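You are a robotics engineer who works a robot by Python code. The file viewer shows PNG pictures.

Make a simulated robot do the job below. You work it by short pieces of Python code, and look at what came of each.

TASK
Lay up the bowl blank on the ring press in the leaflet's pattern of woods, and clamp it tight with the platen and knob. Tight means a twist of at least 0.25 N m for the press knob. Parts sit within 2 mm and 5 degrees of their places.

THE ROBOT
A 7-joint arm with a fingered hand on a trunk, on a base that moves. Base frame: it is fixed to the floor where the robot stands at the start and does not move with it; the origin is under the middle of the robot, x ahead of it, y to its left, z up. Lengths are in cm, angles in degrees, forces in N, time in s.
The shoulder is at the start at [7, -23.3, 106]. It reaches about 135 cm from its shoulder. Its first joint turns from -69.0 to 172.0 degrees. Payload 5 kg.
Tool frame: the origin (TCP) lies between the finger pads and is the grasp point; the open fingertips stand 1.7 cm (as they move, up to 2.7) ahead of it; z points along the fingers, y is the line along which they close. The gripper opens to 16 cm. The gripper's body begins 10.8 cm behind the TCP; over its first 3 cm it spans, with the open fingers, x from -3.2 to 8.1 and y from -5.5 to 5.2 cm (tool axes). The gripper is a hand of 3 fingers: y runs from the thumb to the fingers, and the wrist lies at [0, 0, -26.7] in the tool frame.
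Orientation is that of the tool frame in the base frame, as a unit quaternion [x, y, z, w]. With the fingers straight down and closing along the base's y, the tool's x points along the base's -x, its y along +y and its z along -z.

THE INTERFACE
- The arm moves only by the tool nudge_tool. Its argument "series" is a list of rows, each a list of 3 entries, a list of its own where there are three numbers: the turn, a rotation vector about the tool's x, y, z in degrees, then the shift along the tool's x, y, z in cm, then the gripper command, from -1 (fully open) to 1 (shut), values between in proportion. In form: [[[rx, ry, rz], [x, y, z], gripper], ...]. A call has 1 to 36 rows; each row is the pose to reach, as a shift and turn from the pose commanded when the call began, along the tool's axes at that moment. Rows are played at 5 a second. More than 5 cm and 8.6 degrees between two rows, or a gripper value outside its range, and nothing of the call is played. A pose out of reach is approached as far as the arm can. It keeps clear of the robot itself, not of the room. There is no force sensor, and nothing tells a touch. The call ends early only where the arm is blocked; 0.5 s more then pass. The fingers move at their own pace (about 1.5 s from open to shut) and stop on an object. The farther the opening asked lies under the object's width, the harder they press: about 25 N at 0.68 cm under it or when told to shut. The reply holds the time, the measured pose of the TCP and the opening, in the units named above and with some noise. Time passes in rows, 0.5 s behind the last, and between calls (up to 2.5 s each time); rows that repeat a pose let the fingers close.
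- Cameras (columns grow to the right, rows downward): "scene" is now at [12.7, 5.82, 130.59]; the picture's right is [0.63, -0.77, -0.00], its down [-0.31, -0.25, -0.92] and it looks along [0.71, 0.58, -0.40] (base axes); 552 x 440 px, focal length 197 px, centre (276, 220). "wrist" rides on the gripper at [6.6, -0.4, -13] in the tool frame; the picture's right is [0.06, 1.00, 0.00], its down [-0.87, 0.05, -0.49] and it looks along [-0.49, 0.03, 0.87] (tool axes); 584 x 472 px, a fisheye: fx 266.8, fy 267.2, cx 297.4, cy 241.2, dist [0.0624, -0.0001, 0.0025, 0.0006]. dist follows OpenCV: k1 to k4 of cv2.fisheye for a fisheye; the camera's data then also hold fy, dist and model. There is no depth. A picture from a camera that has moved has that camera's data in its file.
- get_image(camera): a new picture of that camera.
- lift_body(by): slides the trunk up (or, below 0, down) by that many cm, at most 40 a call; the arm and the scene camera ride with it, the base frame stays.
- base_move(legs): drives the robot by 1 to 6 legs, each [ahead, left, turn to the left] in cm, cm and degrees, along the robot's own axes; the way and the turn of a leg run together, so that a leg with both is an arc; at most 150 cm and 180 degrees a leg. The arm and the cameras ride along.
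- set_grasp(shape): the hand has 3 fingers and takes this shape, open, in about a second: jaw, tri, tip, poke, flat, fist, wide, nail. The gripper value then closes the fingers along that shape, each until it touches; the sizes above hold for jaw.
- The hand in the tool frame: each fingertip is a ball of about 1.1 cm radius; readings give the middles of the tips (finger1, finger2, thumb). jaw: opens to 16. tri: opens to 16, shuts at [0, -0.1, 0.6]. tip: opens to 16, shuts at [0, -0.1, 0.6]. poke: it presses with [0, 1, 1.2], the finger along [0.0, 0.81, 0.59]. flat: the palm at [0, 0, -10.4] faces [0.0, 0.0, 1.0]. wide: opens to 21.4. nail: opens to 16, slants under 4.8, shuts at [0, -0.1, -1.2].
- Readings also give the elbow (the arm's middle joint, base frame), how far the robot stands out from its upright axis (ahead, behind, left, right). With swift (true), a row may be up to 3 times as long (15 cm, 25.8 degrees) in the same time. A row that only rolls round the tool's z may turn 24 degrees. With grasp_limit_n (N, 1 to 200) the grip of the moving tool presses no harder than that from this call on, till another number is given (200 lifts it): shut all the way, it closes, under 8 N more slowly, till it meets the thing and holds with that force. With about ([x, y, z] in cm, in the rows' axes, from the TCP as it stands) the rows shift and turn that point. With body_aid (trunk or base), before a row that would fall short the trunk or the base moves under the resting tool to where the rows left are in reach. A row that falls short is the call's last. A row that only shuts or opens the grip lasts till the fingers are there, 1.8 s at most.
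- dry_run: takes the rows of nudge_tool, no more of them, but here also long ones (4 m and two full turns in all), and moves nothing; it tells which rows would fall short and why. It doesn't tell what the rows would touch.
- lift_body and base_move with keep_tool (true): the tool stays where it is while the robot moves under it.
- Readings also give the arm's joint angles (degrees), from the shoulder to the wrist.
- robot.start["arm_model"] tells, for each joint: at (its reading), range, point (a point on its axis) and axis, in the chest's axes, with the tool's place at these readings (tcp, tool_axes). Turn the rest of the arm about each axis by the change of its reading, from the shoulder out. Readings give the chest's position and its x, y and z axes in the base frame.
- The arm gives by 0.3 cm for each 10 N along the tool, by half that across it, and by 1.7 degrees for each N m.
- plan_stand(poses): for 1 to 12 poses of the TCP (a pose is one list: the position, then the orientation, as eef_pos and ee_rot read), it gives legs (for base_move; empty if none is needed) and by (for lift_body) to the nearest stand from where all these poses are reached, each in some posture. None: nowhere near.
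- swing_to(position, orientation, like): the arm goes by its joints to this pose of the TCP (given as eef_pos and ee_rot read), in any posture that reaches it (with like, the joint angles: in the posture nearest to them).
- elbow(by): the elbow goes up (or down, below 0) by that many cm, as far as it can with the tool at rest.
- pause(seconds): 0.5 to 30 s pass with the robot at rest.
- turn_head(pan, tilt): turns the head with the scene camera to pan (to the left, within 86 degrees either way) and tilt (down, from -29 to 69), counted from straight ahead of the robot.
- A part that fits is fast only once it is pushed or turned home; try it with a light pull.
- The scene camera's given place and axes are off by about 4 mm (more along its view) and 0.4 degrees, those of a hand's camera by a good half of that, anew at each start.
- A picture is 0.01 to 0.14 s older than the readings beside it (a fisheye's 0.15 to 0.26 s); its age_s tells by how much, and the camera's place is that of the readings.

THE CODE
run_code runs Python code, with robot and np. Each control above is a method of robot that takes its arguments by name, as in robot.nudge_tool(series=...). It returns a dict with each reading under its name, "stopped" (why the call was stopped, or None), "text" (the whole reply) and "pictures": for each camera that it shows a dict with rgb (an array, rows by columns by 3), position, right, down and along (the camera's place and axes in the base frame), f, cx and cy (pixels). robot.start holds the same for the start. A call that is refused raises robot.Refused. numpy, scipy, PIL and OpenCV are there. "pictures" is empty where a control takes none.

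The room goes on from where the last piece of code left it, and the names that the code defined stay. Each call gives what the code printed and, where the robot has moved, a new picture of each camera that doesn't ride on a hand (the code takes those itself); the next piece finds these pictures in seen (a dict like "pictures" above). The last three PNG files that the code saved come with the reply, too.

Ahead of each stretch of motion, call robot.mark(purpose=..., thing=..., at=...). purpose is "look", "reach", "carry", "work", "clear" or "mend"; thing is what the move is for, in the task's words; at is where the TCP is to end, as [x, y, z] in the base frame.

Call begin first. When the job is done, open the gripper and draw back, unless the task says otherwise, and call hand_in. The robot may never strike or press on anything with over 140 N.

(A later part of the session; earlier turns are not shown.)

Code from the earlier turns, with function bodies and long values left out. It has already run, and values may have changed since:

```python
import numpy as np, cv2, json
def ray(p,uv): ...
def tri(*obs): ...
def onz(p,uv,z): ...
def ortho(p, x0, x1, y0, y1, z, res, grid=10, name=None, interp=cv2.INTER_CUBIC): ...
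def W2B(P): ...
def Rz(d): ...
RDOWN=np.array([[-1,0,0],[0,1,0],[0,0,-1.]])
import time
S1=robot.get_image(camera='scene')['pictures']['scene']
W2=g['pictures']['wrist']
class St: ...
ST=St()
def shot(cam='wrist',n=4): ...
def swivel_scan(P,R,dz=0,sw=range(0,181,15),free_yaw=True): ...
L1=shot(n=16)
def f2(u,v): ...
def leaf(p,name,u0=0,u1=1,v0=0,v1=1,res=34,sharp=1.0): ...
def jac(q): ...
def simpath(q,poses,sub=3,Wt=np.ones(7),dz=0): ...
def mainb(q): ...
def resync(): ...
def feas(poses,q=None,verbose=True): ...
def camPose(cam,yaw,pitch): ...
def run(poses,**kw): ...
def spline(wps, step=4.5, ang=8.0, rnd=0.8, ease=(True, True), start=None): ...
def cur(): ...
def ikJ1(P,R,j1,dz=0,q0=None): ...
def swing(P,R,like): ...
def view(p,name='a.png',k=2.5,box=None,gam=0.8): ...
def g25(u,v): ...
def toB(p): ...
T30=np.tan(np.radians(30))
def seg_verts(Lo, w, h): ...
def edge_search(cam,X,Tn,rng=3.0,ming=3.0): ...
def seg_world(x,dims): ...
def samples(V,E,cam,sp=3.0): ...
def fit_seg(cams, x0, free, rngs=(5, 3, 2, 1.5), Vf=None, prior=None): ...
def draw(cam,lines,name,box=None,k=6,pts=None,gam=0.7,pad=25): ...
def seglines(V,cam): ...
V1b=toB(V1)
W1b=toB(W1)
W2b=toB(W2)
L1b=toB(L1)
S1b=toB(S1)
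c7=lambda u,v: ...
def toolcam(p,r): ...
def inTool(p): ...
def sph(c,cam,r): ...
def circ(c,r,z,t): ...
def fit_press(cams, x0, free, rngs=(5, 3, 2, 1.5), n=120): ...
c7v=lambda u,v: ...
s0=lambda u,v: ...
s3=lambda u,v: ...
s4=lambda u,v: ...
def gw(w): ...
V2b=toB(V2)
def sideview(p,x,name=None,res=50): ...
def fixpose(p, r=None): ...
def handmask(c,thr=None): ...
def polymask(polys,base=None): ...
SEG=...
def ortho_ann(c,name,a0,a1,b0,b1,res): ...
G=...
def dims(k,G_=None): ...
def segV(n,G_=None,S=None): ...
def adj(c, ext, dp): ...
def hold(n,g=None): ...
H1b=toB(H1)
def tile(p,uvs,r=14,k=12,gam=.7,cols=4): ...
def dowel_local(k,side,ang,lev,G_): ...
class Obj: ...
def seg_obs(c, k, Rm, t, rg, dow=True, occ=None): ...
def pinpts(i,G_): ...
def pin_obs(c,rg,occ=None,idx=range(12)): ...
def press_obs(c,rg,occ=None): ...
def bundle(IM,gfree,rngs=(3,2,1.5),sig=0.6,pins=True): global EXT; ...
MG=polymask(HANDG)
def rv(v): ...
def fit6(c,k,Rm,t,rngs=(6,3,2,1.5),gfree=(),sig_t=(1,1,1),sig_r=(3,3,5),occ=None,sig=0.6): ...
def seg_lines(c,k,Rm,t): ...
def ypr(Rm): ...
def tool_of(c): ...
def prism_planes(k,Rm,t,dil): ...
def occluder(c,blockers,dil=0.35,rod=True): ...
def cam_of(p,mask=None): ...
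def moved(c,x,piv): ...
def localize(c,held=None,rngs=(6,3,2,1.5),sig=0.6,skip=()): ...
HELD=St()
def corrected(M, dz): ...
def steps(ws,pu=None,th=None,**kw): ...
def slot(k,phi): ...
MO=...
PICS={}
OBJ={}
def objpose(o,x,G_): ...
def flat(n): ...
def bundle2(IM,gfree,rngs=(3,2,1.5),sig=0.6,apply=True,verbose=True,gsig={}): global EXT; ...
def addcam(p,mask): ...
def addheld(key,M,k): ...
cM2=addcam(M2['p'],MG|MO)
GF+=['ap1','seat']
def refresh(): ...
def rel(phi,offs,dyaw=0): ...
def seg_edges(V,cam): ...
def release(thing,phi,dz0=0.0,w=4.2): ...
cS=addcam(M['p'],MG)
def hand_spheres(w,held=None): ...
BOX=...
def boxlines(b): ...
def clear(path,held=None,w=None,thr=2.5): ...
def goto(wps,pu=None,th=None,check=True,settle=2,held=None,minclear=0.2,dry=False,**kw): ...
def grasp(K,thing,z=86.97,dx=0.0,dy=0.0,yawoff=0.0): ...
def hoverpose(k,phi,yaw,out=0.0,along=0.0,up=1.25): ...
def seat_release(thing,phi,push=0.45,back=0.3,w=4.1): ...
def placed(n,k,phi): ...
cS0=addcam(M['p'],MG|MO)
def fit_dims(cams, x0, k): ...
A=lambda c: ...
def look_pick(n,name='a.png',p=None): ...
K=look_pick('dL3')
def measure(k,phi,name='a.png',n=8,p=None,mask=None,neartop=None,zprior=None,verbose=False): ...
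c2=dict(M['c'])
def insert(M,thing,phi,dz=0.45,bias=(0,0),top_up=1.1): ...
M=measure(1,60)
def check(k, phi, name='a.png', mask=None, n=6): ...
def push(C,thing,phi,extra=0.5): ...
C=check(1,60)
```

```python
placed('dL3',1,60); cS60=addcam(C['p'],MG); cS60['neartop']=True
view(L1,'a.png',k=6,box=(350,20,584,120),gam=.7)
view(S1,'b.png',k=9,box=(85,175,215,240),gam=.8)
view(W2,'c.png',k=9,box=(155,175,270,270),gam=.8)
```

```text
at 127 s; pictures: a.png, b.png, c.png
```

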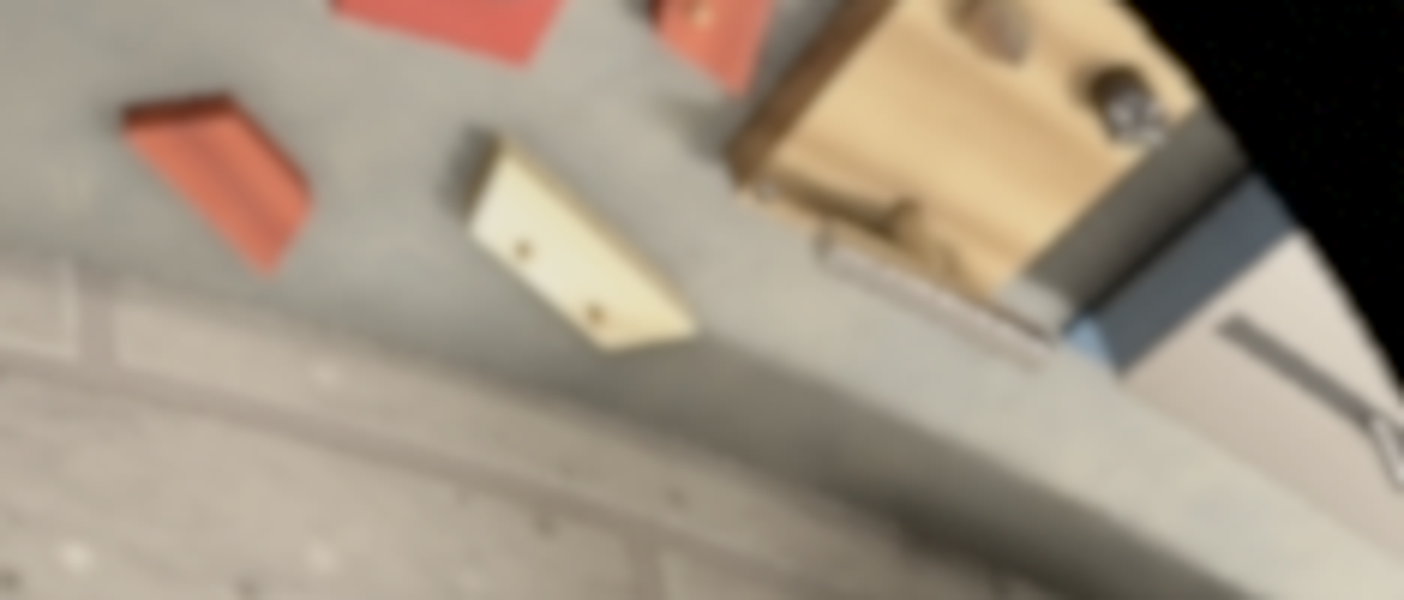

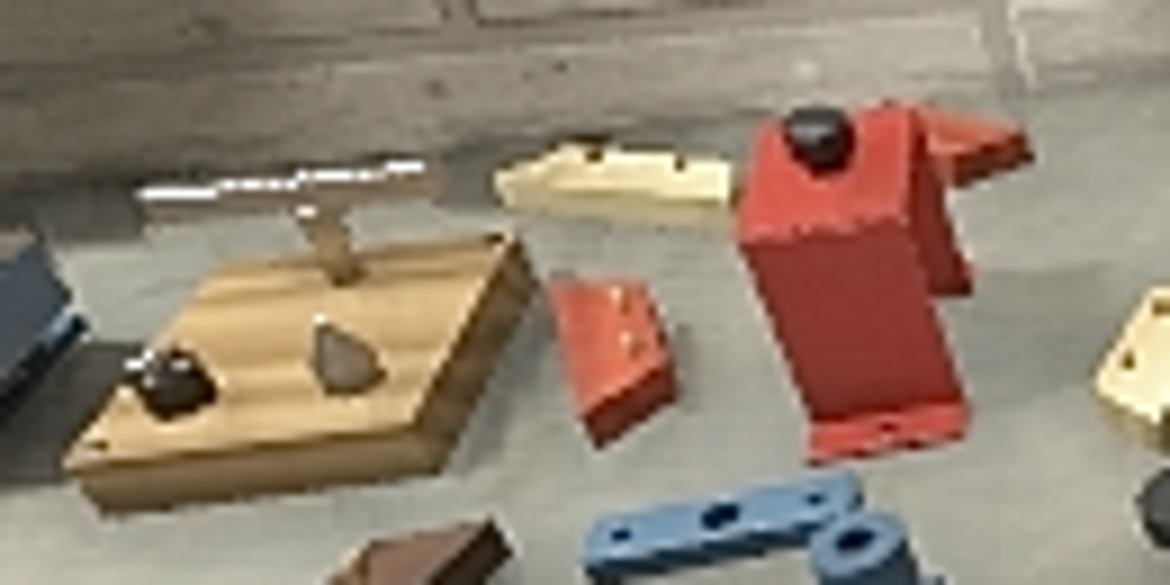

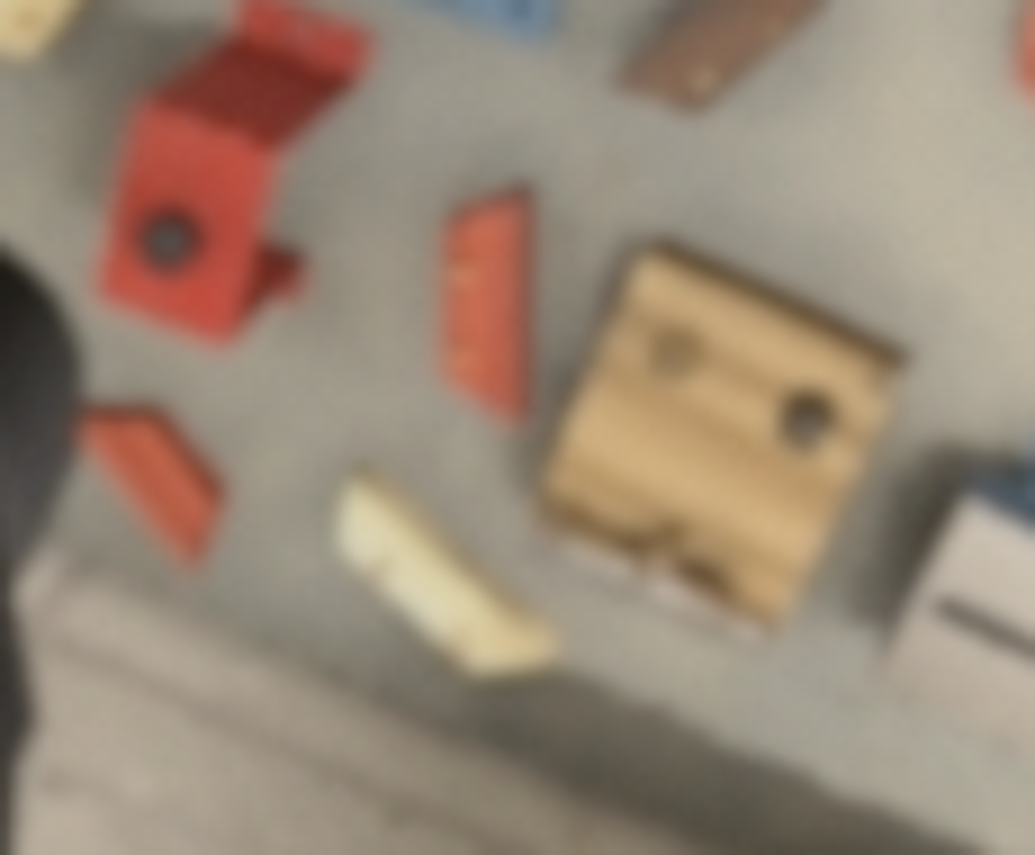

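```python
l1=lambda u,v:(350+u/6-.42,20+v/6-.42); s1=lambda u,v:(85+u/9-.44,175+v/9-.44); w2=lambda u,v:(155+u/9-.44,175+v/9-.44)
L1a,W2a=A(L1b),A(W2b)
print('rest R',tri((L1a,l1(815,255)),(S1b,s1(428,162)),(W2a,w2(550,555))))
print('rest L',tri((L1a,l1(1040,372)),(S1b,s1(138,192)),(W2a,w2(755,640))))
print('rest foot',tri((L1a,l1(900,215)),(S1b,s1(342,278))))
print('block',tri((L1a,l1(742,190)),(S1b,s1(512,232)),(W2a,w2(540,515))),tri((S1b,s1(412,422)),(W2a,w2(640,255))))
print('red',tri((L1a,l1(525,68)),(S1b,s1(770,122)),(W2a,w2(228,348))),tri((L1a,l1(335,12)),(S1b,s1(915,103)),(W2a,w2(95,295))),tri((S1b,s1(740,242)),(W2a,w2(275,155))),tri((S1b,s1(905,218)),(W2a,w2(138,105))))
print('knob',tri((S1b,s1(818,120)),(W2a,w2(168,243))),'cone',tri((S1b,s1(322,320)),(L1a,l1(1020,60))))
print('wall',onz(L1a,[l1(50,255),l1(300,315),l1(560,390),l1(800,480)],G['zt']))
```

```text
rest R (array([107.42,  44.95,  92.18]), [3.1, 1.6, 1.2])
rest L (array([106.44,  53.92,  93.12]), [1.6, 1.3, 0.5])
rest foot (array([106.49,  49.11,  88.44]), [1.5, 1.0])
block (array([108.44,  43.81,  88.3 ]), [1.9, 1.1, 1.0]) (array([96.  , 43.61, 88.42]), [0.2, 0.2])
red (array([103.72,  31.18,  94.67]), [0.8, 0.9, 0.8]) (array([103.96,  25.83,  94.81]), [1.1, 0.6, 0.6]) (array([95.79, 30.66, 94.42]), [0.2, 0.2]) (array([96.38, 25.27, 94.35]), [0.1, 0.1])
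knob (array([99.85, 28.31, 96.54]), [1.0, 1.0]) cone (array([98.46, 45.75, 91.5 ]), [0.8, 1.3])
wall [[121.89  23.98  85.24]
 [121.76  33.78  85.24]
 [121.46  45.07  85.24]
 [121.42  57.45  85.24]]
at 127 s; pictures: none, as the robot has not moved
```

```python
BOX['red']=(95.6,104.2,25.1,31.3,85,94.9); BOX['redknob']=(98.5,101.3,27,29.7,85,97); BOX['rest']=(106,108,44.6,54.3,85,93); BOX['block']=(95.8,108.6,43.5,55,85,88.5); BOX['cone']=(97.3,99.8,44.6,47.3,85,91.6)
BOX['backwall']=(122.9,140,-100,-20,0,200); BOX['backwallL']=(121.6,140,-20,150,0,200)
def release(thing,dz0=0.35,w=4.1):
    c=np.array(cur()); a=c.copy(); a[2]+=dz0; b=a.copy(); b[5]=gw(w)
    return steps([a,b],'clear',thing)
release('third dark segment')
c=cur(); s=SEG['cL4']; y=s[2]-90; g4=gw(4.2)
wps=[(c[0],c[1],95.3,c[3],0,c[5]),(101,-51,96,148,0,g4),(95,-36,97.5,135,0,g4),(98,15,100.3,92,0,g4),(102,33,100.3,76,0,g4),(111.5,39,95.5,y,0,g4),(112.8,39.2,90.5,y,0,g4)]
r=goto(wps,'reach','cream long segment',step=4.4,rnd=0.7,settle=3)
K=look_pick('cL4')
ortho(K['c'],104,126,20,56,G['zt'],30,grid=2,name='b.png');
```

```text
t 128.2 B [110.9  -55.98  89.85] err [0.09 0.07 0.08] rot [-0.19  0.13 -0.28] w 4.43 q [70.2, 85.9, -94.1, 71.5, -66.8, 5.6, -137.3] elb [ 70.78 -57.3  142.96] chz 145.65
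clearance {'blue': (2.07, 3), 'bluetip': (0.17, 2), 'block': (1.88, 28), 'rest': (1.2, 31), 'redknob': (1.58, 23), 'backwallL': (1.52, 28), 'rod': (1.07, 1)} rows 32
n 32 maxerr 0.00 min margins [ 72.  36.  27.  25.   3. 101.  34.] end [  90.   13. -120.   63.  -63.   14.    9.]
Traceback (most recent call last):
  File "code86", line 10, in <module>
    r=goto(wps,'reach','cream long segment',step=4.4,rnd=0.7,settle=3)
  File "code64", line 22, in goto
    if m<minclear: raise RuntimeError('clearance')
                   ^^^^^^^^^^^^^^^^^^^^^^^^^^^^^^^
RuntimeError: clearance
at 128 s; pictures: scene
```

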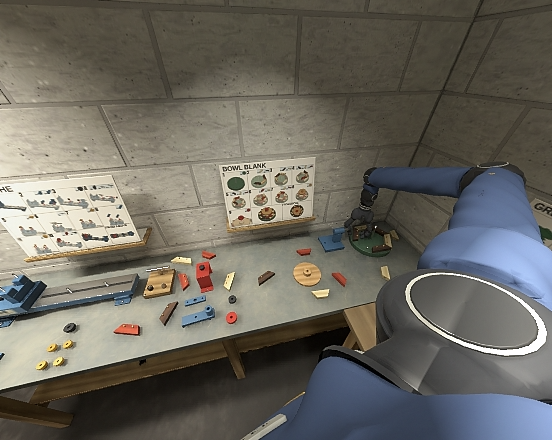

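```python
c=cur()
wps=[(c[0]+.1,c[1]-.15,97.3,c[3],0,c[5]),(101,-52,97.3,148,0,g4),(94,-36,97,135,0,g4),(91.5,15,97,92,0,g4),(92,34,97,78,0,g4),(102,38.5,96,72,0,g4),(111.5,39,94.5,y,0,g4),(112.8,39.2,90.5,y,0,g4)]
r=goto(wps,'reach','cream long segment',step=4.5,rnd=0.7,settle=3)
K=look_pick('cL4')
ortho(K['c'],104,126,20,56,G['zt'],30,grid=2,name='b.png');
```

```text
clearance {'bluetip': (1.14, 0), 'red': (0.38, 24), 'block': (1.88, 30), 'rest': (1.2, 33), 'redknob': (1.68, 24), 'backwallL': (1.52, 30), 'rod': (1.3, 1)} rows 34
n 34 maxerr 0.00 min margins [ 75.  36.  26.  21.   4. 101.  34.] end [  91.   13. -121.   63.  -63.   14.    9.]
t 135.8 B [112.85  39.09  90.47] err [ 0.05 -0.11 -0.03] rot [-0.11 -0.03  0.02] w 4.23 q [88.6, 15.1, -115.1, 63.7, -66.3, 9.4, 6.7] elb [ 95.03   3.24 143.12] chz 146.23
cL4 at [115.01  41.16  85.12] [  0.1    0.01 158.88] rms 0.21 n 152 tcp-cmd [ 0.12 -0.06 -0.02] in tool [-2.63 -1.24  5.35]
at 136 s; pictures: scene, a.png, b.png
```

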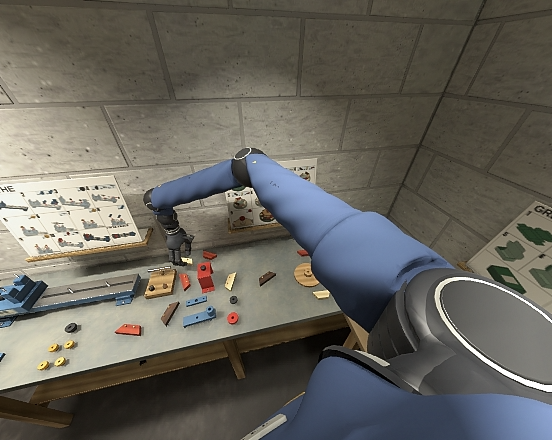

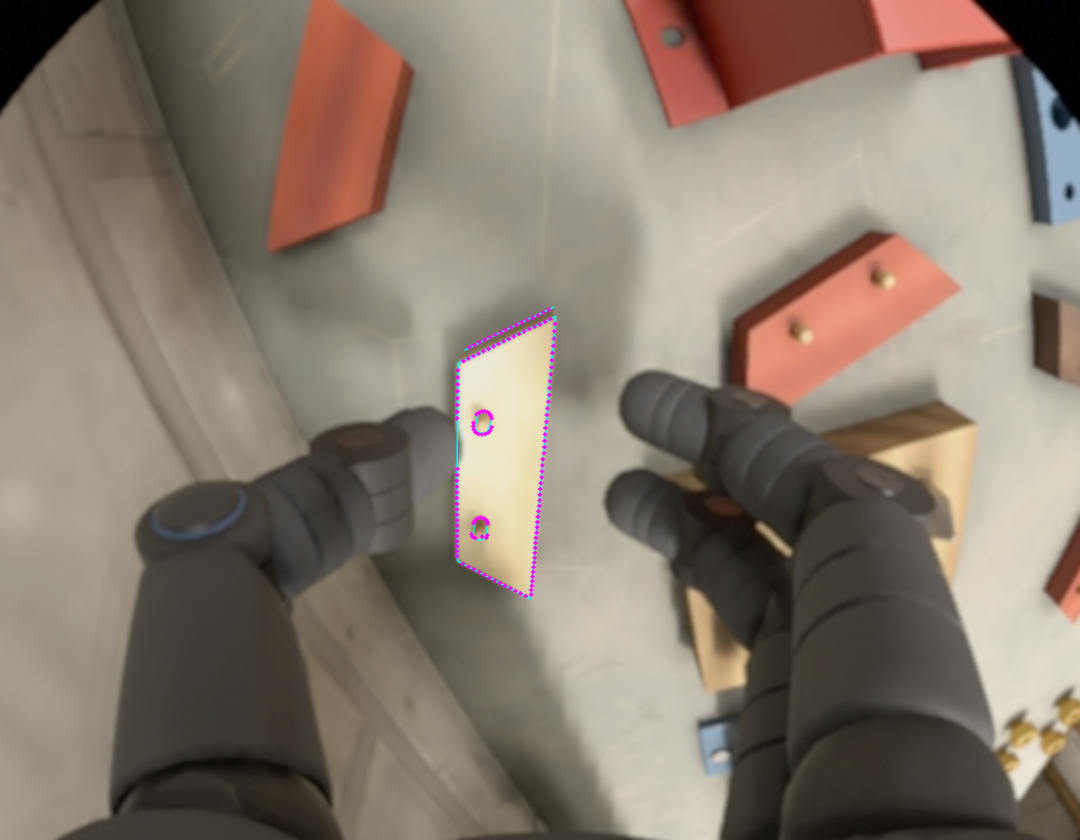

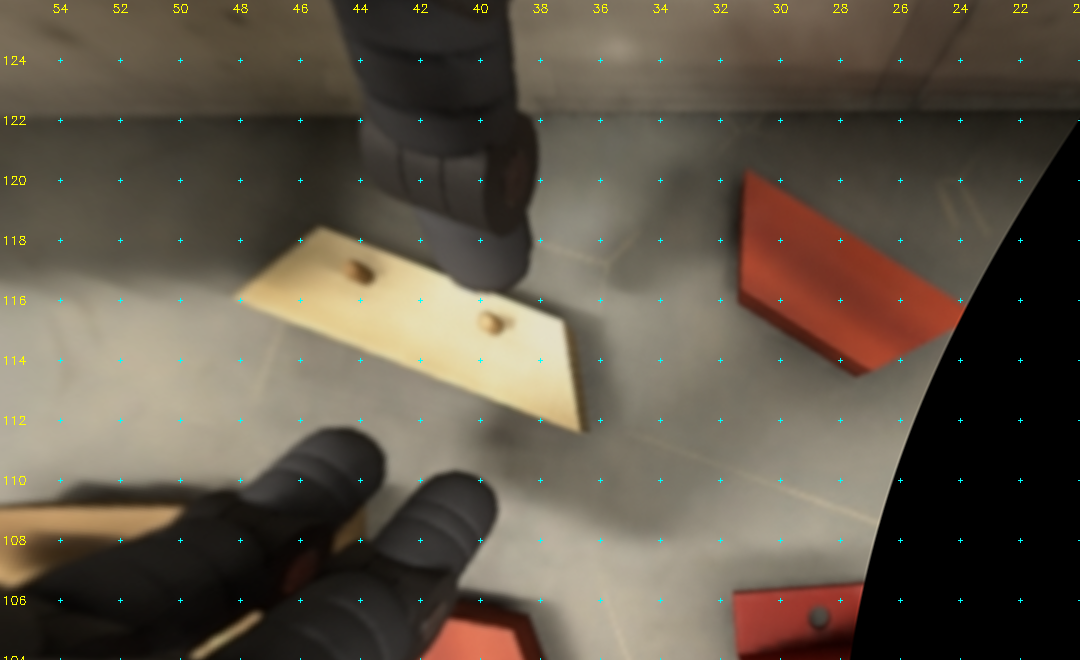

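```python
BOX['backwallL']=(122.2,140,-20,150,0,200)
grasp(K,'cream long segment',z=86.95,dx=-2.2,dy=-0.1)
c=cur(); h=hoverpose(1,120,30,out=0.9,along=0.0,up=1.25); print(np.array(h))
wps=[(c[0]-.2,c[1],91,c[3],0,1),(111,39,96,c[3]+5,0,1),(101,39.5,97.3,76,0,1),(89.5,36,97.5,72,0,1),(88.5,15,97,62,0,1),(92,-40,96,36,0,1),(h[0]-.7,h[1]+1.2,94.8,h[3],0,1),h]
r=goto(wps,'carry','cream long segment',step=4.5,rnd=0.7,settle=3,held=1,dry=True)
```

```text
clearance {'block': (0.86, 4), 'rest': (0.85, 3), 'backwallL': (0.96, 4)} rows 5
t 138.3 B [114.12  39.1   86.88] err [ 0.12 -0.11 -0.07] rot [-0.08  0.33 -0.12] w 2.64 q [85.8, 13.5, -115.7, 58.4, -64.8, 10.0, 4.9] elb [ 94.2    4.79 140.89] chz 146.23
width 2.64 [[1.43, 2.26, 0.63], [-1.47, 2.27, 0.56], [0.02, -2.54, 0.4]]
[ 99.84 -56.44  91.22  29.74   0.     1.  ]
clearance {'red': (1.96, 6), 'block': (1.38, 0), 'rest': (0.98, 0), 'backwallL': (1.35, 0), 'rod': (2.34, 29)} rows 33
n 33 maxerr 0.00 min margins [ 62.  37.  18.  17.   8. 104. 133.] end [  95.   98. -118.   87.  -67.    0.  -15.]
at 138 s; pictures: scene
```

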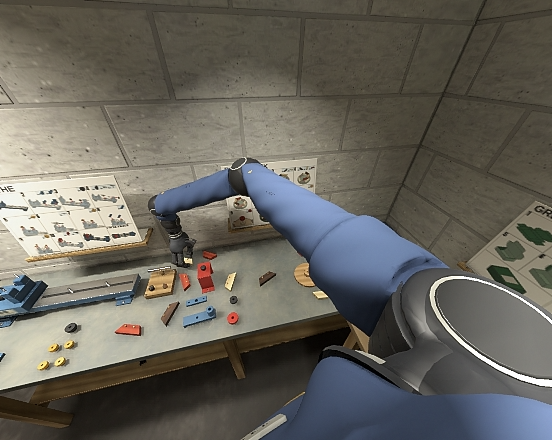

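```python
r=goto(wps,'carry','cream long segment',step=4.5,rnd=0.7,settle=3,held=1,check=False)
M=measure(1,120,zprior=1.72)
```

```text
t 145.7 B [ 99.69 -56.4   91.22] err [-0.15  0.04  0.  ] rot [-0.11  0.01  0.04] w 2.63 q [97.8, 98.2, -119.6, 87.9, -68.0, -0.8, -14.5] elb [ 60.5  -62.51 143.84] chz 146.37
   neartop False [-2.25 -0.19  1.6 ] [0.69 0.7 ] rms 0.285 n 152
   neartop True [-2.25 -0.19  1.6 ] [0.69 0.7 ] rms 0.285 n 152
held [-2.25 -0.19  1.6 ] False | cam [-0.18  0.03 -0.02  0.21 -0.02  0.12] rms 0.26 n 526 | tcp-cmd [-0.21 -0.04 -0.15] tcp over seat 2.91
  off slot (out,along,up) [0.77 0.22 1.31] tilt/yaw [0.57 0.53 0.02]
at 146 s; pictures: scene, a.png
```

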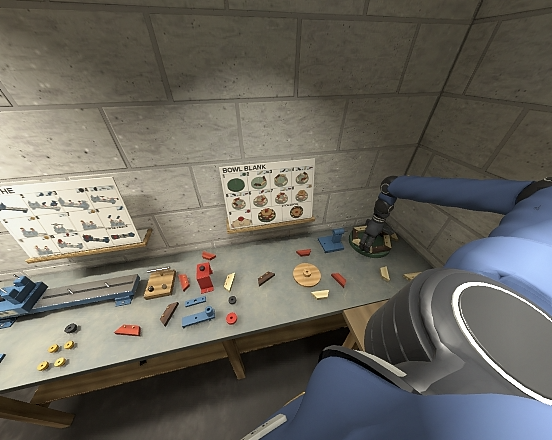

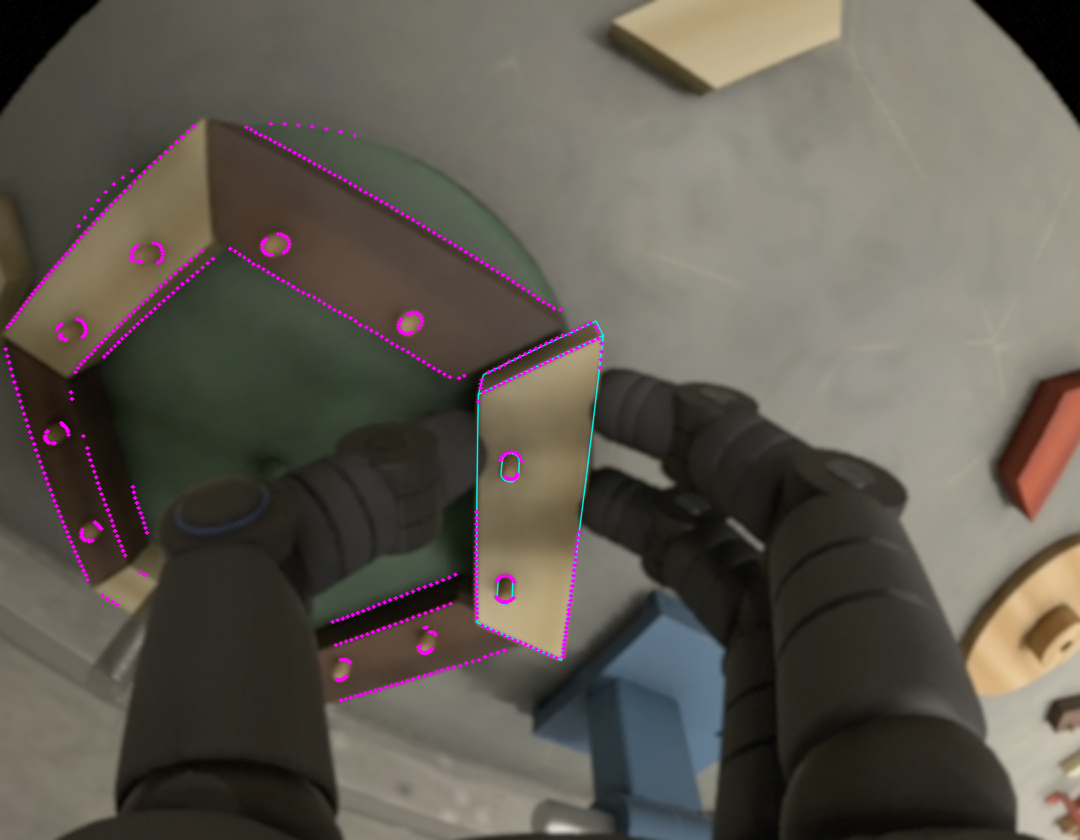

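```python
r=insert(M,'cream long segment',120,bias=(0.04,0.0),top_up=1.15); C=check(1,120)
```

```text
t 147.6 B [100.25 -57.01  90.39] err [-0.15 -0.04  0.04] rot [-0.1   0.13  0.07] w 2.64 q [96.9, 97.2, -120.2, 86.2, -66.5, 0.1, -15.1] elb [ 61.24 -62.34 143.94] chz 146.37
cam [-0.11  0.09 -0.07  0.09 -0.04  0.18] rms 0.26 | tcp-cmd [-0.14 -0.03 -0.15] | rigid [ 0.02 -0.06  0.45] | refit [0.02 0.01 0.5 ] [ 0.32  0.62 -0.01] rms 0.22
at 148 s; pictures: scene, a.png
```

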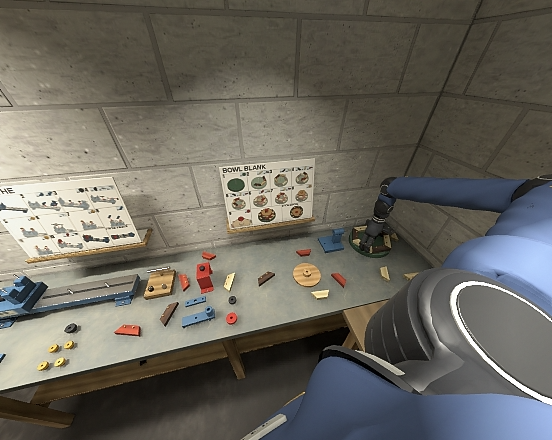

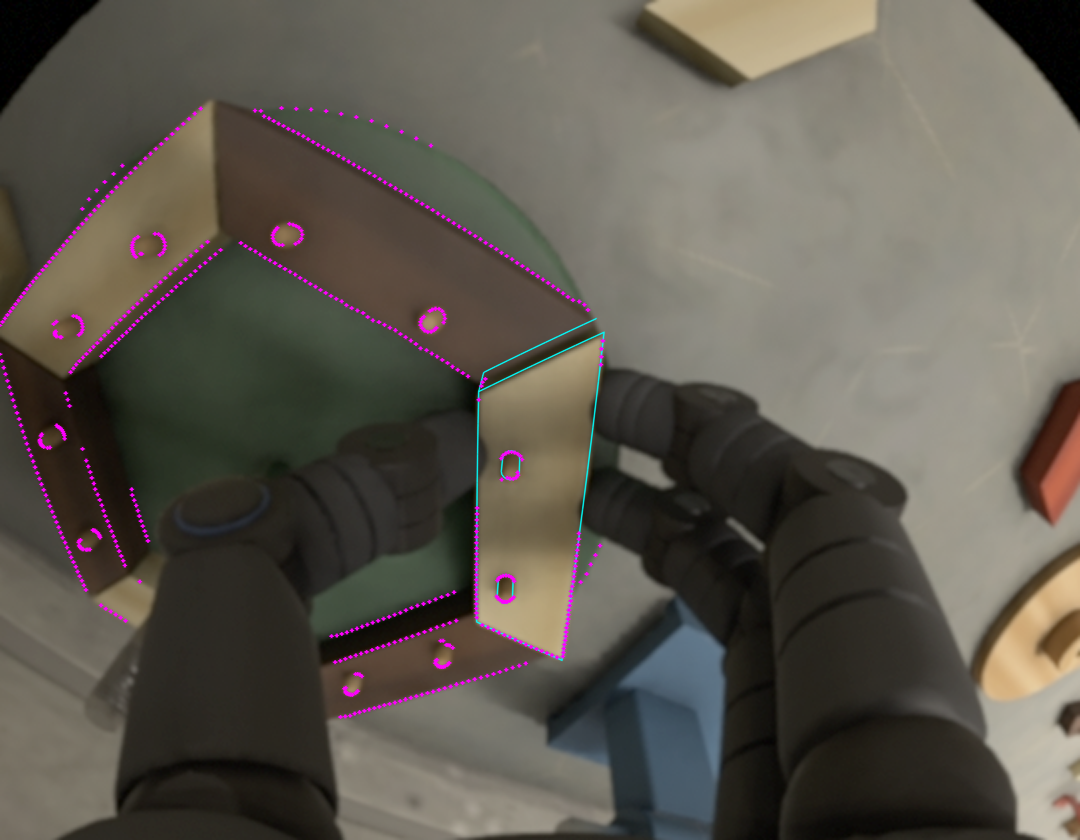

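```python
r=push(C,'cream long segment',120,extra=0.5); C=check(1,120)
placed('cL4',1,120); cS120=addcam(C['p'],MG)
```

```text
t 148.9 B [100.43 -56.96  89.67] err [0.04 0.01 0.27] rot [0.   0.   0.07] w 2.67 q [96.2, 96.8, -120.8, 85.7, -65.4, 0.7, -15.0] elb [ 61.47 -62.32 144.28] chz 146.39
cam [-0.02  0.12 -0.07  0.08 -0.07  0.09] rms 0.27 | tcp-cmd [-0.14 -0.02  0.27] | rigid [ 0.03 -0.07 -0.08] | refit [0.02 0.01 0.04] [-0.21  0.35 -0.05] rms 0.21
at 149 s; pictures: scene, a.png
```

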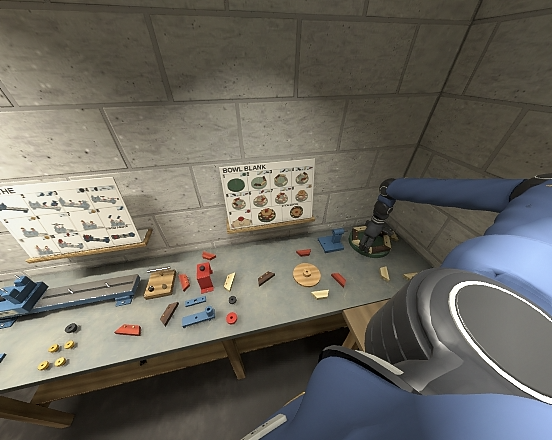

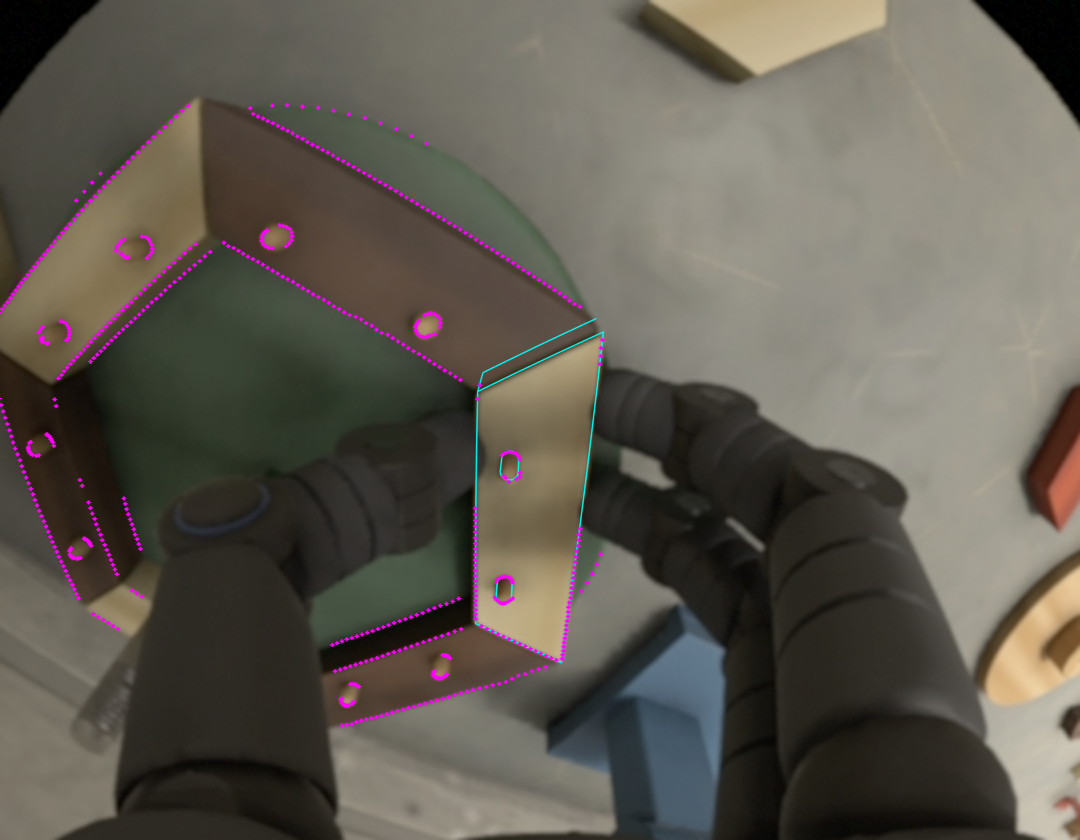

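```python
OBJ['P1_180']=OBJ['P180']; OBJ['P1_240']=OBJ['P240']
for n in ['dM1','cM1','rM2','rS3','cL4','dL3','cM3']: flat(n)
SEG['cL4']=[115.0,41.16,158.9,1]; flat('cL4'); SEG['dL3']=[104.56,3.36,-12.3,1]; flat('dL3'); SEG['rS3']=[115.9,28.7,-32,3]; flat('rS3'); SEG['rM2']=[101.6,38.9,105.5,2]; flat('rM2')
SEG['cL1']=[80.64,4.4,-156.3,1]; flat('cL1')
R1=['P1_%d'%p for p in range(0,360,60)]
IM2=[(V1b,['press','pins','dL1','dL2','rS1','cS1','cS2','rS2']),(V2b,['press','pins','dL1','rS1','rS2']),(H1b,['press','pins','cS2','cM3','h0']),(cM2,['press','pins','cS2','P1_180']),
(cS,['press','pins','P1_180','P1_240','cL2']),(cS0,['press','pins','P1_180','P1_240','P1_300','P1_0']),(cS60,['press','pins']+[x for x in R1 if x!='P1_120']),(cS120,['press','cS2','rS1']+R1),
(addcam(PICS['cL2'][-1],MO),['cL2','cM3','press','P1_180','P1_240','P1_300']),(addcam(PICS['cM3'][-1],MO),['cM3','cS2','press','P1_180','P1_240']),(addcam(PICS['dL3'][-1],MO),['dL3','dM1','cM1']),(addcam(PICS['cL1'][-1],MO),['cL1','cM1']),(addcam(PICS['cL4'][-1],MO),['cL4','rM2','rS3']),(W1b,['dL3','dM1','cM1','cL1'])]
GF2=GF+['L2','w2','h2','ds2','du2']
t0=time.time(); bundle2(IM2,GF2,rngs=(4,3,2,1.5)); print(time.time()-t0); refresh()
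for n in ['dM1','cM1','rM2','rS3','cM3','cS2','rS1','cS1','rS2']:
    Rm,t=objpose(OBJ[n],OBJ[n]['x'],G); SEG[n]=[t[0],t[1],ypr(Rm)[2],SEG[n][3]]; flat(n); print(n,np.array(SEG[n]))
for k in (1,2,3): L,w_,h=dims(k); print(k,L/2/T30-w_/2)
```

```text
rms 0.244 {'zt': '85.22±0.19', 'h1': '1.68±0.01', 'h3': '1.66±0.01', 'w1': '3.01±0.01', 'w3': '3.20±0.01', 'L1': '11.41±0.02', 'L3': '8.38±0.02', 'pa': '106.62±0.04', 'pb': '-63.51±0.04', 'pz': '87.86±0.19', 'pR': '11.49±0.02', 'pr': '9.03±0.02', 'pth': '14.81±0.10', 'ph': '0.88±0.01', 'ds1': '2.11±0.01', 'du1': '-0.60±0.00', 'dh': '0.85±0.01', 'dr': '0.26±0.00', 'ap1': '8.51±0.02', 'seat': '0.30±0.02', 'L2': '10.05±0.02', 'w2': '3.22±0.01', 'h2': '1.69±0.01', 'ds2': '1.73±0.01', 'du2': '-0.71±0.01'}
ext [-0.08 -0.01  0.01  0.03 -0.07 -0.08] [0.04 0.03 0.19 0.05 0.06 0.08]
[[ 0.01 -0.03 -0.05  0.09  0.02  0.09]
 [-0.03 -0.04 -0.01  0.11  0.06  0.08]
 [ 0.02 -0.01 -0.09  0.07  0.23  0.07]
 [ 0.01 -0.1  -0.18 -0.    0.02 -0.04]
 [ 0.04 -0.02  0.09  0.26  0.12 -0.01]
 [ 0.06  0.02 -0.11 -0.04  0.1  -0.07]
 [-0.07  0.   -0.16  0.03  0.17 -0.13]
 [ 0.09  0.    0.    0.17  0.02 -0.07]
 [-0.09  0.09  0.01 -0.16 -0.21  0.08]
 [-0.01  0.09  0.12 -0.07  0.13  0.05]
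 [-0.01 -0.04  0.17  0.   -0.    0.04]
 [ 0.06  0.04  0.04 -0.18  0.19  0.  ]
 [-0.    0.    0.12 -0.06  0.07 -0.  ]
 [-0.04 -0.01  0.05 -0.06  0.02 -0.07]]
P1_0 [-0.03 -0.    0.02  0.05 -0.07 -0.06] [0.01 0.01 0.01 0.16 0.19 0.07]
P1_120 [ 0.03 -0.02  0.02 -0.03  0.04 -0.1 ] [0.02 0.02 0.02 0.19 0.2  0.12]
P1_180 [-0.   -0.01 -0.03  0.13  0.   -0.14] [0.01 0.01 0.01 0.08 0.11 0.06]
P1_240 [ 0.01 -0.01 -0.02  0.18 -0.09  0.04] [0.01 0.01 0.01 0.09 0.13 0.06]
P1_300 [-0.03 -0.02  0.   -0.03  0.13 -0.06] [0.02 0.01 0.01 0.13 0.15 0.13]
P1_60 [ 0.02 -0.01  0.    0.01  0.2  -0.05] [0.02 0.01 0.01 0.13 0.17 0.09]
h0 [ 0.14 -0.09  0.14  0.66  0.23  0.07] [0.04 0.04 0.19 0.32 0.74 0.12]
17.418105840682983
dM1 [  95.48    0.34 -151.96    2.  ]
cM1 [  96.91   17.58 -108.11    2.  ]
rM2 [101.96  38.88 110.13   2.  ]
rS3 [116.01  28.61 -32.19   3.  ]
cM3 [ 80.36 -71.48  -4.43   2.  ]
cS2 [  85.38  -58.2  -116.29    3.  ]
rS1 [ 86.98 -35.04 109.96   3.  ]
cS1 [ 81.04 -22.81  -4.26   3.  ]
rS2 [106.69 -23.58  -4.57   3.  ]
1 8.376868287880837
2 7.094951071843647
3 5.6560531869766715
at 149 s; pictures: none, as the robot has not moved
```

```python
G.update(ap2=7.21,ap3=5.77)
BOX['cone']=(98,99,45.6,46.7,85,91.3); BOX['conebase']=(97.4,99.6,45,47.3,85,89.6); BOX['plate']=(88.3,91.6,28,37.3,85,86.3)
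def static_clear(a,b,z,yaw,w,extra=None,roll=0,thr=1.5):
    S=hand_spheres(w); X=S[:,:3]@(Rz(yaw)@RDOWN@rv([roll,0,0])).T+[a,b,z]
    D={k:(np.linalg.norm(np.maximum(0,np.maximum(np.array(bx[0::2])-X,X-np.array(bx[1::2]))),axis=1)-S[:,3]).min() for k,bx in BOX.items()}
    D['rod']=(np.hypot(np.hypot(X[:,0]-G['pa'],X[:,1]-G['pb']),np.maximum(0,X[:,2]-98.4))-0.42-S[:,3]).min()
    return {k:round(float(v),2) for k,v in D.items() if v<thr}
def pickpose(n,opt,dx=0):
    s=SEG[n]; yaw=s[2]+(90 if opt=='F' else -90); p=np.array([s[0],s[1],0])-Rz(yaw)@RDOWN@[dx,0,0]; return p[0],p[1],86.95,yaw
for n in ['rM2','dM2','cM1','rS3','rS2']:
    for opt in 'FT':
        for dx in (-2,0,2): print(n,opt,dx,static_clear(*pickpose(n,opt,dx),4.2))
for k,phis in ((2,(210,270,330,30,90,150)),(3,(180,240,300,0,60,120))):
    for phi in phis:
        Rs,ts=slot(k,phi); print(k,phi,[static_clear(*(ts-Rz(phi+o)@RDOWN@[dx,0,1.7]),phi+o,4.1) for o,dx in ((90,0),(-90,2),(-90,-2))])
```

```text
rM2 F -2 {'red': 0.94, 'block': -0.92}
rM2 F 0 {'red': 0.23, 'block': -0.26, 'cone': 0.28, 'conebase': 0.59}
rM2 F 2 {'red': -0.46, 'block': 0.43, 'redknob': 1.14, 'cone': 0.54, 'conebase': 1.02}
rM2 T -2 {'red': -0.4, 'block': -0.66, 'redknob': 1.4, 'cone': 0.48, 'conebase': 0.43}
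rM2 T 0 {'red': 0.29, 'block': -1.03, 'cone': 0.72, 'conebase': 0.72}
rM2 T 2 {'block': -1.08, 'rest': 1.21, 'cone': 0.74, 'conebase': 0.5}
dM2 F -2 {}
dM2 F 0 {}
dM2 F 2 {'banjo': 1.44, 'plate': 1.03}
dM2 T -2 {'banjo': 1.32, 'plate': 0.34}
dM2 T 0 {'banjo': 1.13, 'plate': 1.44}
dM2 T 2 {}
cM1 F -2 {'red': -0.46}
cM1 F 0 {'red': 0.15}
cM1 F 2 {'red': 0.77}
cM1 T -2 {'red': 0.78}
cM1 T 0 {'red': 0.16}
cM1 T 2 {'red': -0.46}
rS3 F -2 {'backwallL': 0.56}
rS3 F 0 {'backwallL': -0.51}
rS3 F 2 {'backwallL': -1.25}
rS3 T -2 {'backwallL': -1.17}
rS3 T 0 {'backwallL': -0.89}
rS3 T 2 {'backwallL': 0.17}
rS2 F -2 {'shelf': 0.85}
rS2 F 0 {'shelf': 0.71, 'leaflet': 1.41}
rS2 F 2 {'shelf': 0.55, 'leaflet': 1.25}
rS2 T -2 {'shelf': 0.55, 'leaflet': 1.25}
rS2 T 0 {'shelf': 0.71, 'leaflet': 1.41}
rS2 T 2 {'shelf': 0.87}
2 210 [{'rod': 0.31}, {'rod': 0.51}, {'rod': 0.46}]
2 270 [{'rod': 0.31}, {'rod': 0.51}, {'rod': 0.46}]
2 330 [{'rod': 0.31}, {'rod': 0.51}, {'rod': 0.46}]
2 30 [{'rod': 0.31}, {'rod': 0.51}, {'rod': 0.46}]
2 90 [{'rod': 0.31}, {'bluetip': -0.54, 'rod': 0.51}, {'rod': 0.46}]
2 150 [{'rod': 0.31}, {'rod': 0.51}, {'rod': 0.46}]
3 180 [{'rod': -0.08}, {'rod': 0.36}, {'rod': 0.32}]
3 240 [{'rod': -0.08}, {'rod': 0.36}, {'rod': 0.32}]
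3 300 [{'rod': -0.08}, {'rod': 0.36}, {'rod': 0.32}]
3 0 [{'rod': -0.08}, {'rod': 0.36}, {'rod': 0.32}]
3 60 [{'rod': -0.08}, {'rod': 0.36}, {'bluetip': 1.3, 'rod': 0.32}]
3 120 [{'rod': -0.08}, {'rod': 0.36}, {'rod': 0.32}]
at 149 s; pictures: none, as the robot has not moved
```

```python
c4=[c for c,ns in IM2 if 'cL4' in ns][0]; c4=A(c4)
view(PICS['cL4'][-1],'a.png',k=5,box=(320,0,584,260),gam=.7)
draw(c4,seg_lines(c4,2,Rz(SEG['rM2'][2]),np.array([*SEG['rM2'][:2],G['zt']]))+boxlines(BOX['block'])+boxlines(BOX['red']),'b.png',box=(320,0,584,360),k=4);
```

```text
at 149 s; pictures: a.png, b.png
```

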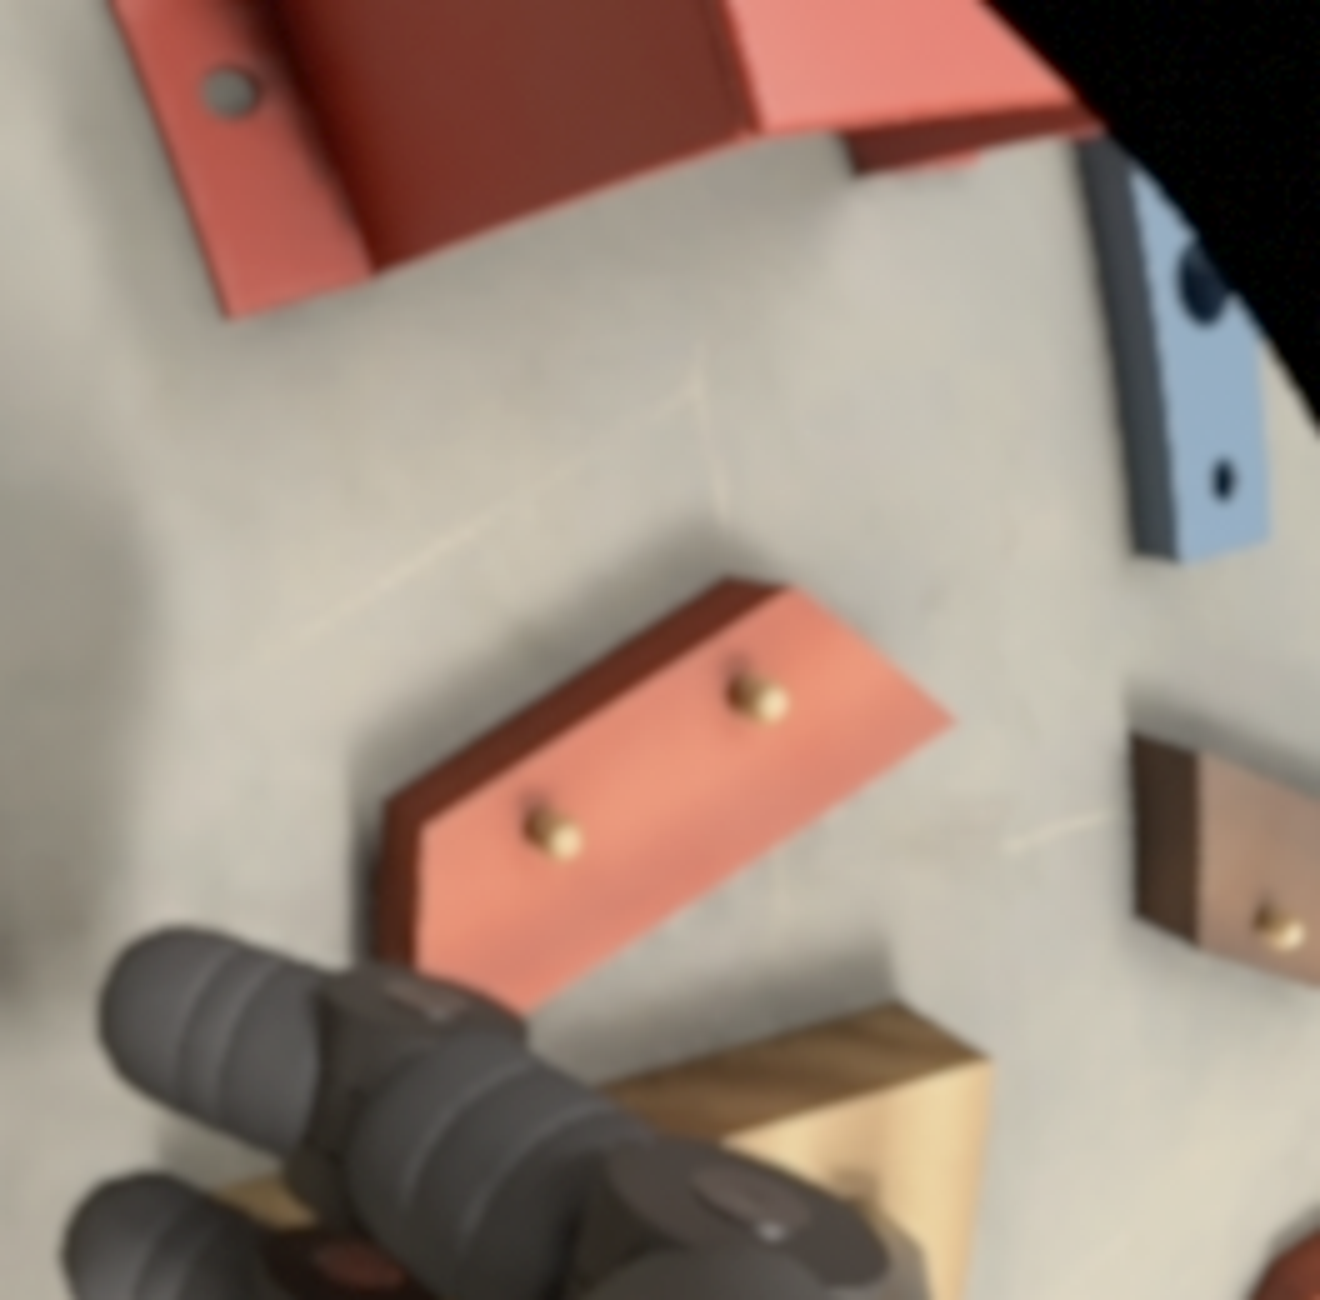

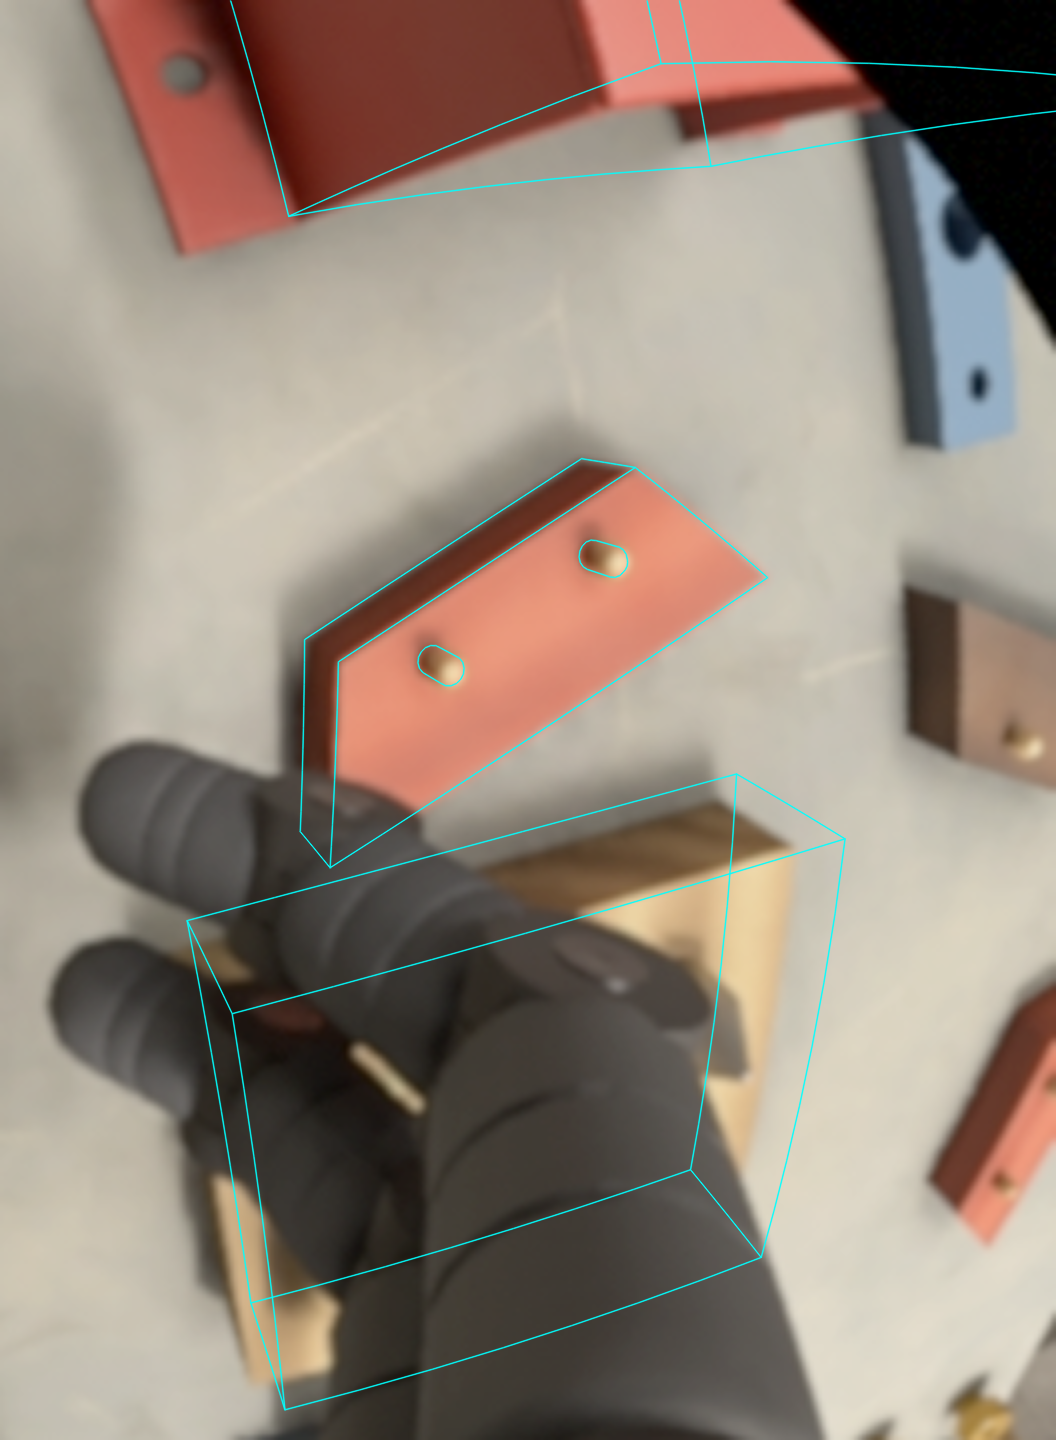

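```python
q=lambda u,v:(320+u/5-.4,v/5-.4)
def vert(c,uv,xy):
    d=ray(c,uv)[0]; t=(np.array(xy)-c['position'][:2])@d[:2]/(d[:2]@d[:2]); return c['position']+d*t
f1=onz(c4,q(375,272),G['zt']+.3); print(f1,vert(c4,q(760,135),f1[:2]))
f2_=onz(c4,q(858,175),G['zt']); print(f2_,vert(c4,q(1100,125),f2_[:2]))
b1=onz(c4,q(893,1000),G['zt']); b2=vert(c4,q(990,1057),b1[:2]); print(b1,b2,onz(c4,q(600,1088),G['zt']),onz(c4,q(220,1188),G['zt']))
print('cone',tri((c4,(320+748/4,1078/4)),(S1b,s1(322,320)),(L1a,l1(1020,60))))
```

```text
[104.2   31.41  85.52] [104.18  31.52  94.  ]
[96.24 30.83 85.22] [96.24 30.87 89.91]
[96.55 43.86 85.22] [96.51 43.81 87.77] [102.4   44.    85.22] [108.95  43.98  85.22]
cone (array([99.19, 46.44, 90.73]), [3.1, 1.2, 2.6])
at 149 s; pictures: none, as the robot has not moved
```

```python
BOX['block']=(96.4,109,43.9,55,85,87.9); BOX['red']=(100,104.3,25.6,31.45,85,94.2); BOX['red2']=(96,100,25.1,31.15,85,94.2); BOX['cone']=(98.5,99.6,45.9,47,85,91); BOX['conebase']=(97.9,100.2,45.3,47.6,85,89.2)
release('cream long segment',w=4.0)
c=cur(); go=gw(4.7); a_,b_,_,y=pickpose('rM1','T',-2)
wps=[(c[0]-.2,c[1]+.3,94.5,c[3],0,c[5]),(92,-40,96,36,0,go),(87,10,96,55,0,go),(a_+.5,b_-6,94.5,y,0,go),(a_,b_,90.5,y,0,go)]
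r=goto(wps,'reach','red medium segment',step=4.5,rnd=0.7)
K=look_pick('rM1')
```

```text
t 150.4 B [100.48 -56.83  89.88] err [0.09 0.14 0.13] rot [-0.13 -0.1   0.07] w 4.33 q [96.2, 96.9, -120.5, 86.1, -65.5, 0.3, -14.9] elb [ 61.52 -62.18 144.13] chz 146.4
clearance {'rod': (1.62, 0)} rows 30
n 30 maxerr 0.00 min margins [ 73.  22.  29.  17.  11. 103. 126.] end [  90.   -1. -117.   82.  -64.    4.   36.]
t 157.4 B [82.41 54.87 90.54] err [-0.01 -0.01  0.04] rot [ 0.11  0.03 -0.38] w 4.49 q [86.9, 1.8, -110.3, 83.2, -69.4, -1.1, 34.2] elb [ 90.23  15.73 141.95] chz 146.21
rM1 at [83.35 56.8  84.99] [ -0.04   0.01 163.23] rms 0.23 n 156 tcp-cmd [ 0.08 -0.23 -0.03] in tool [-2.28 -0.18  5.49]
at 157 s; pictures: scene, a.png
```

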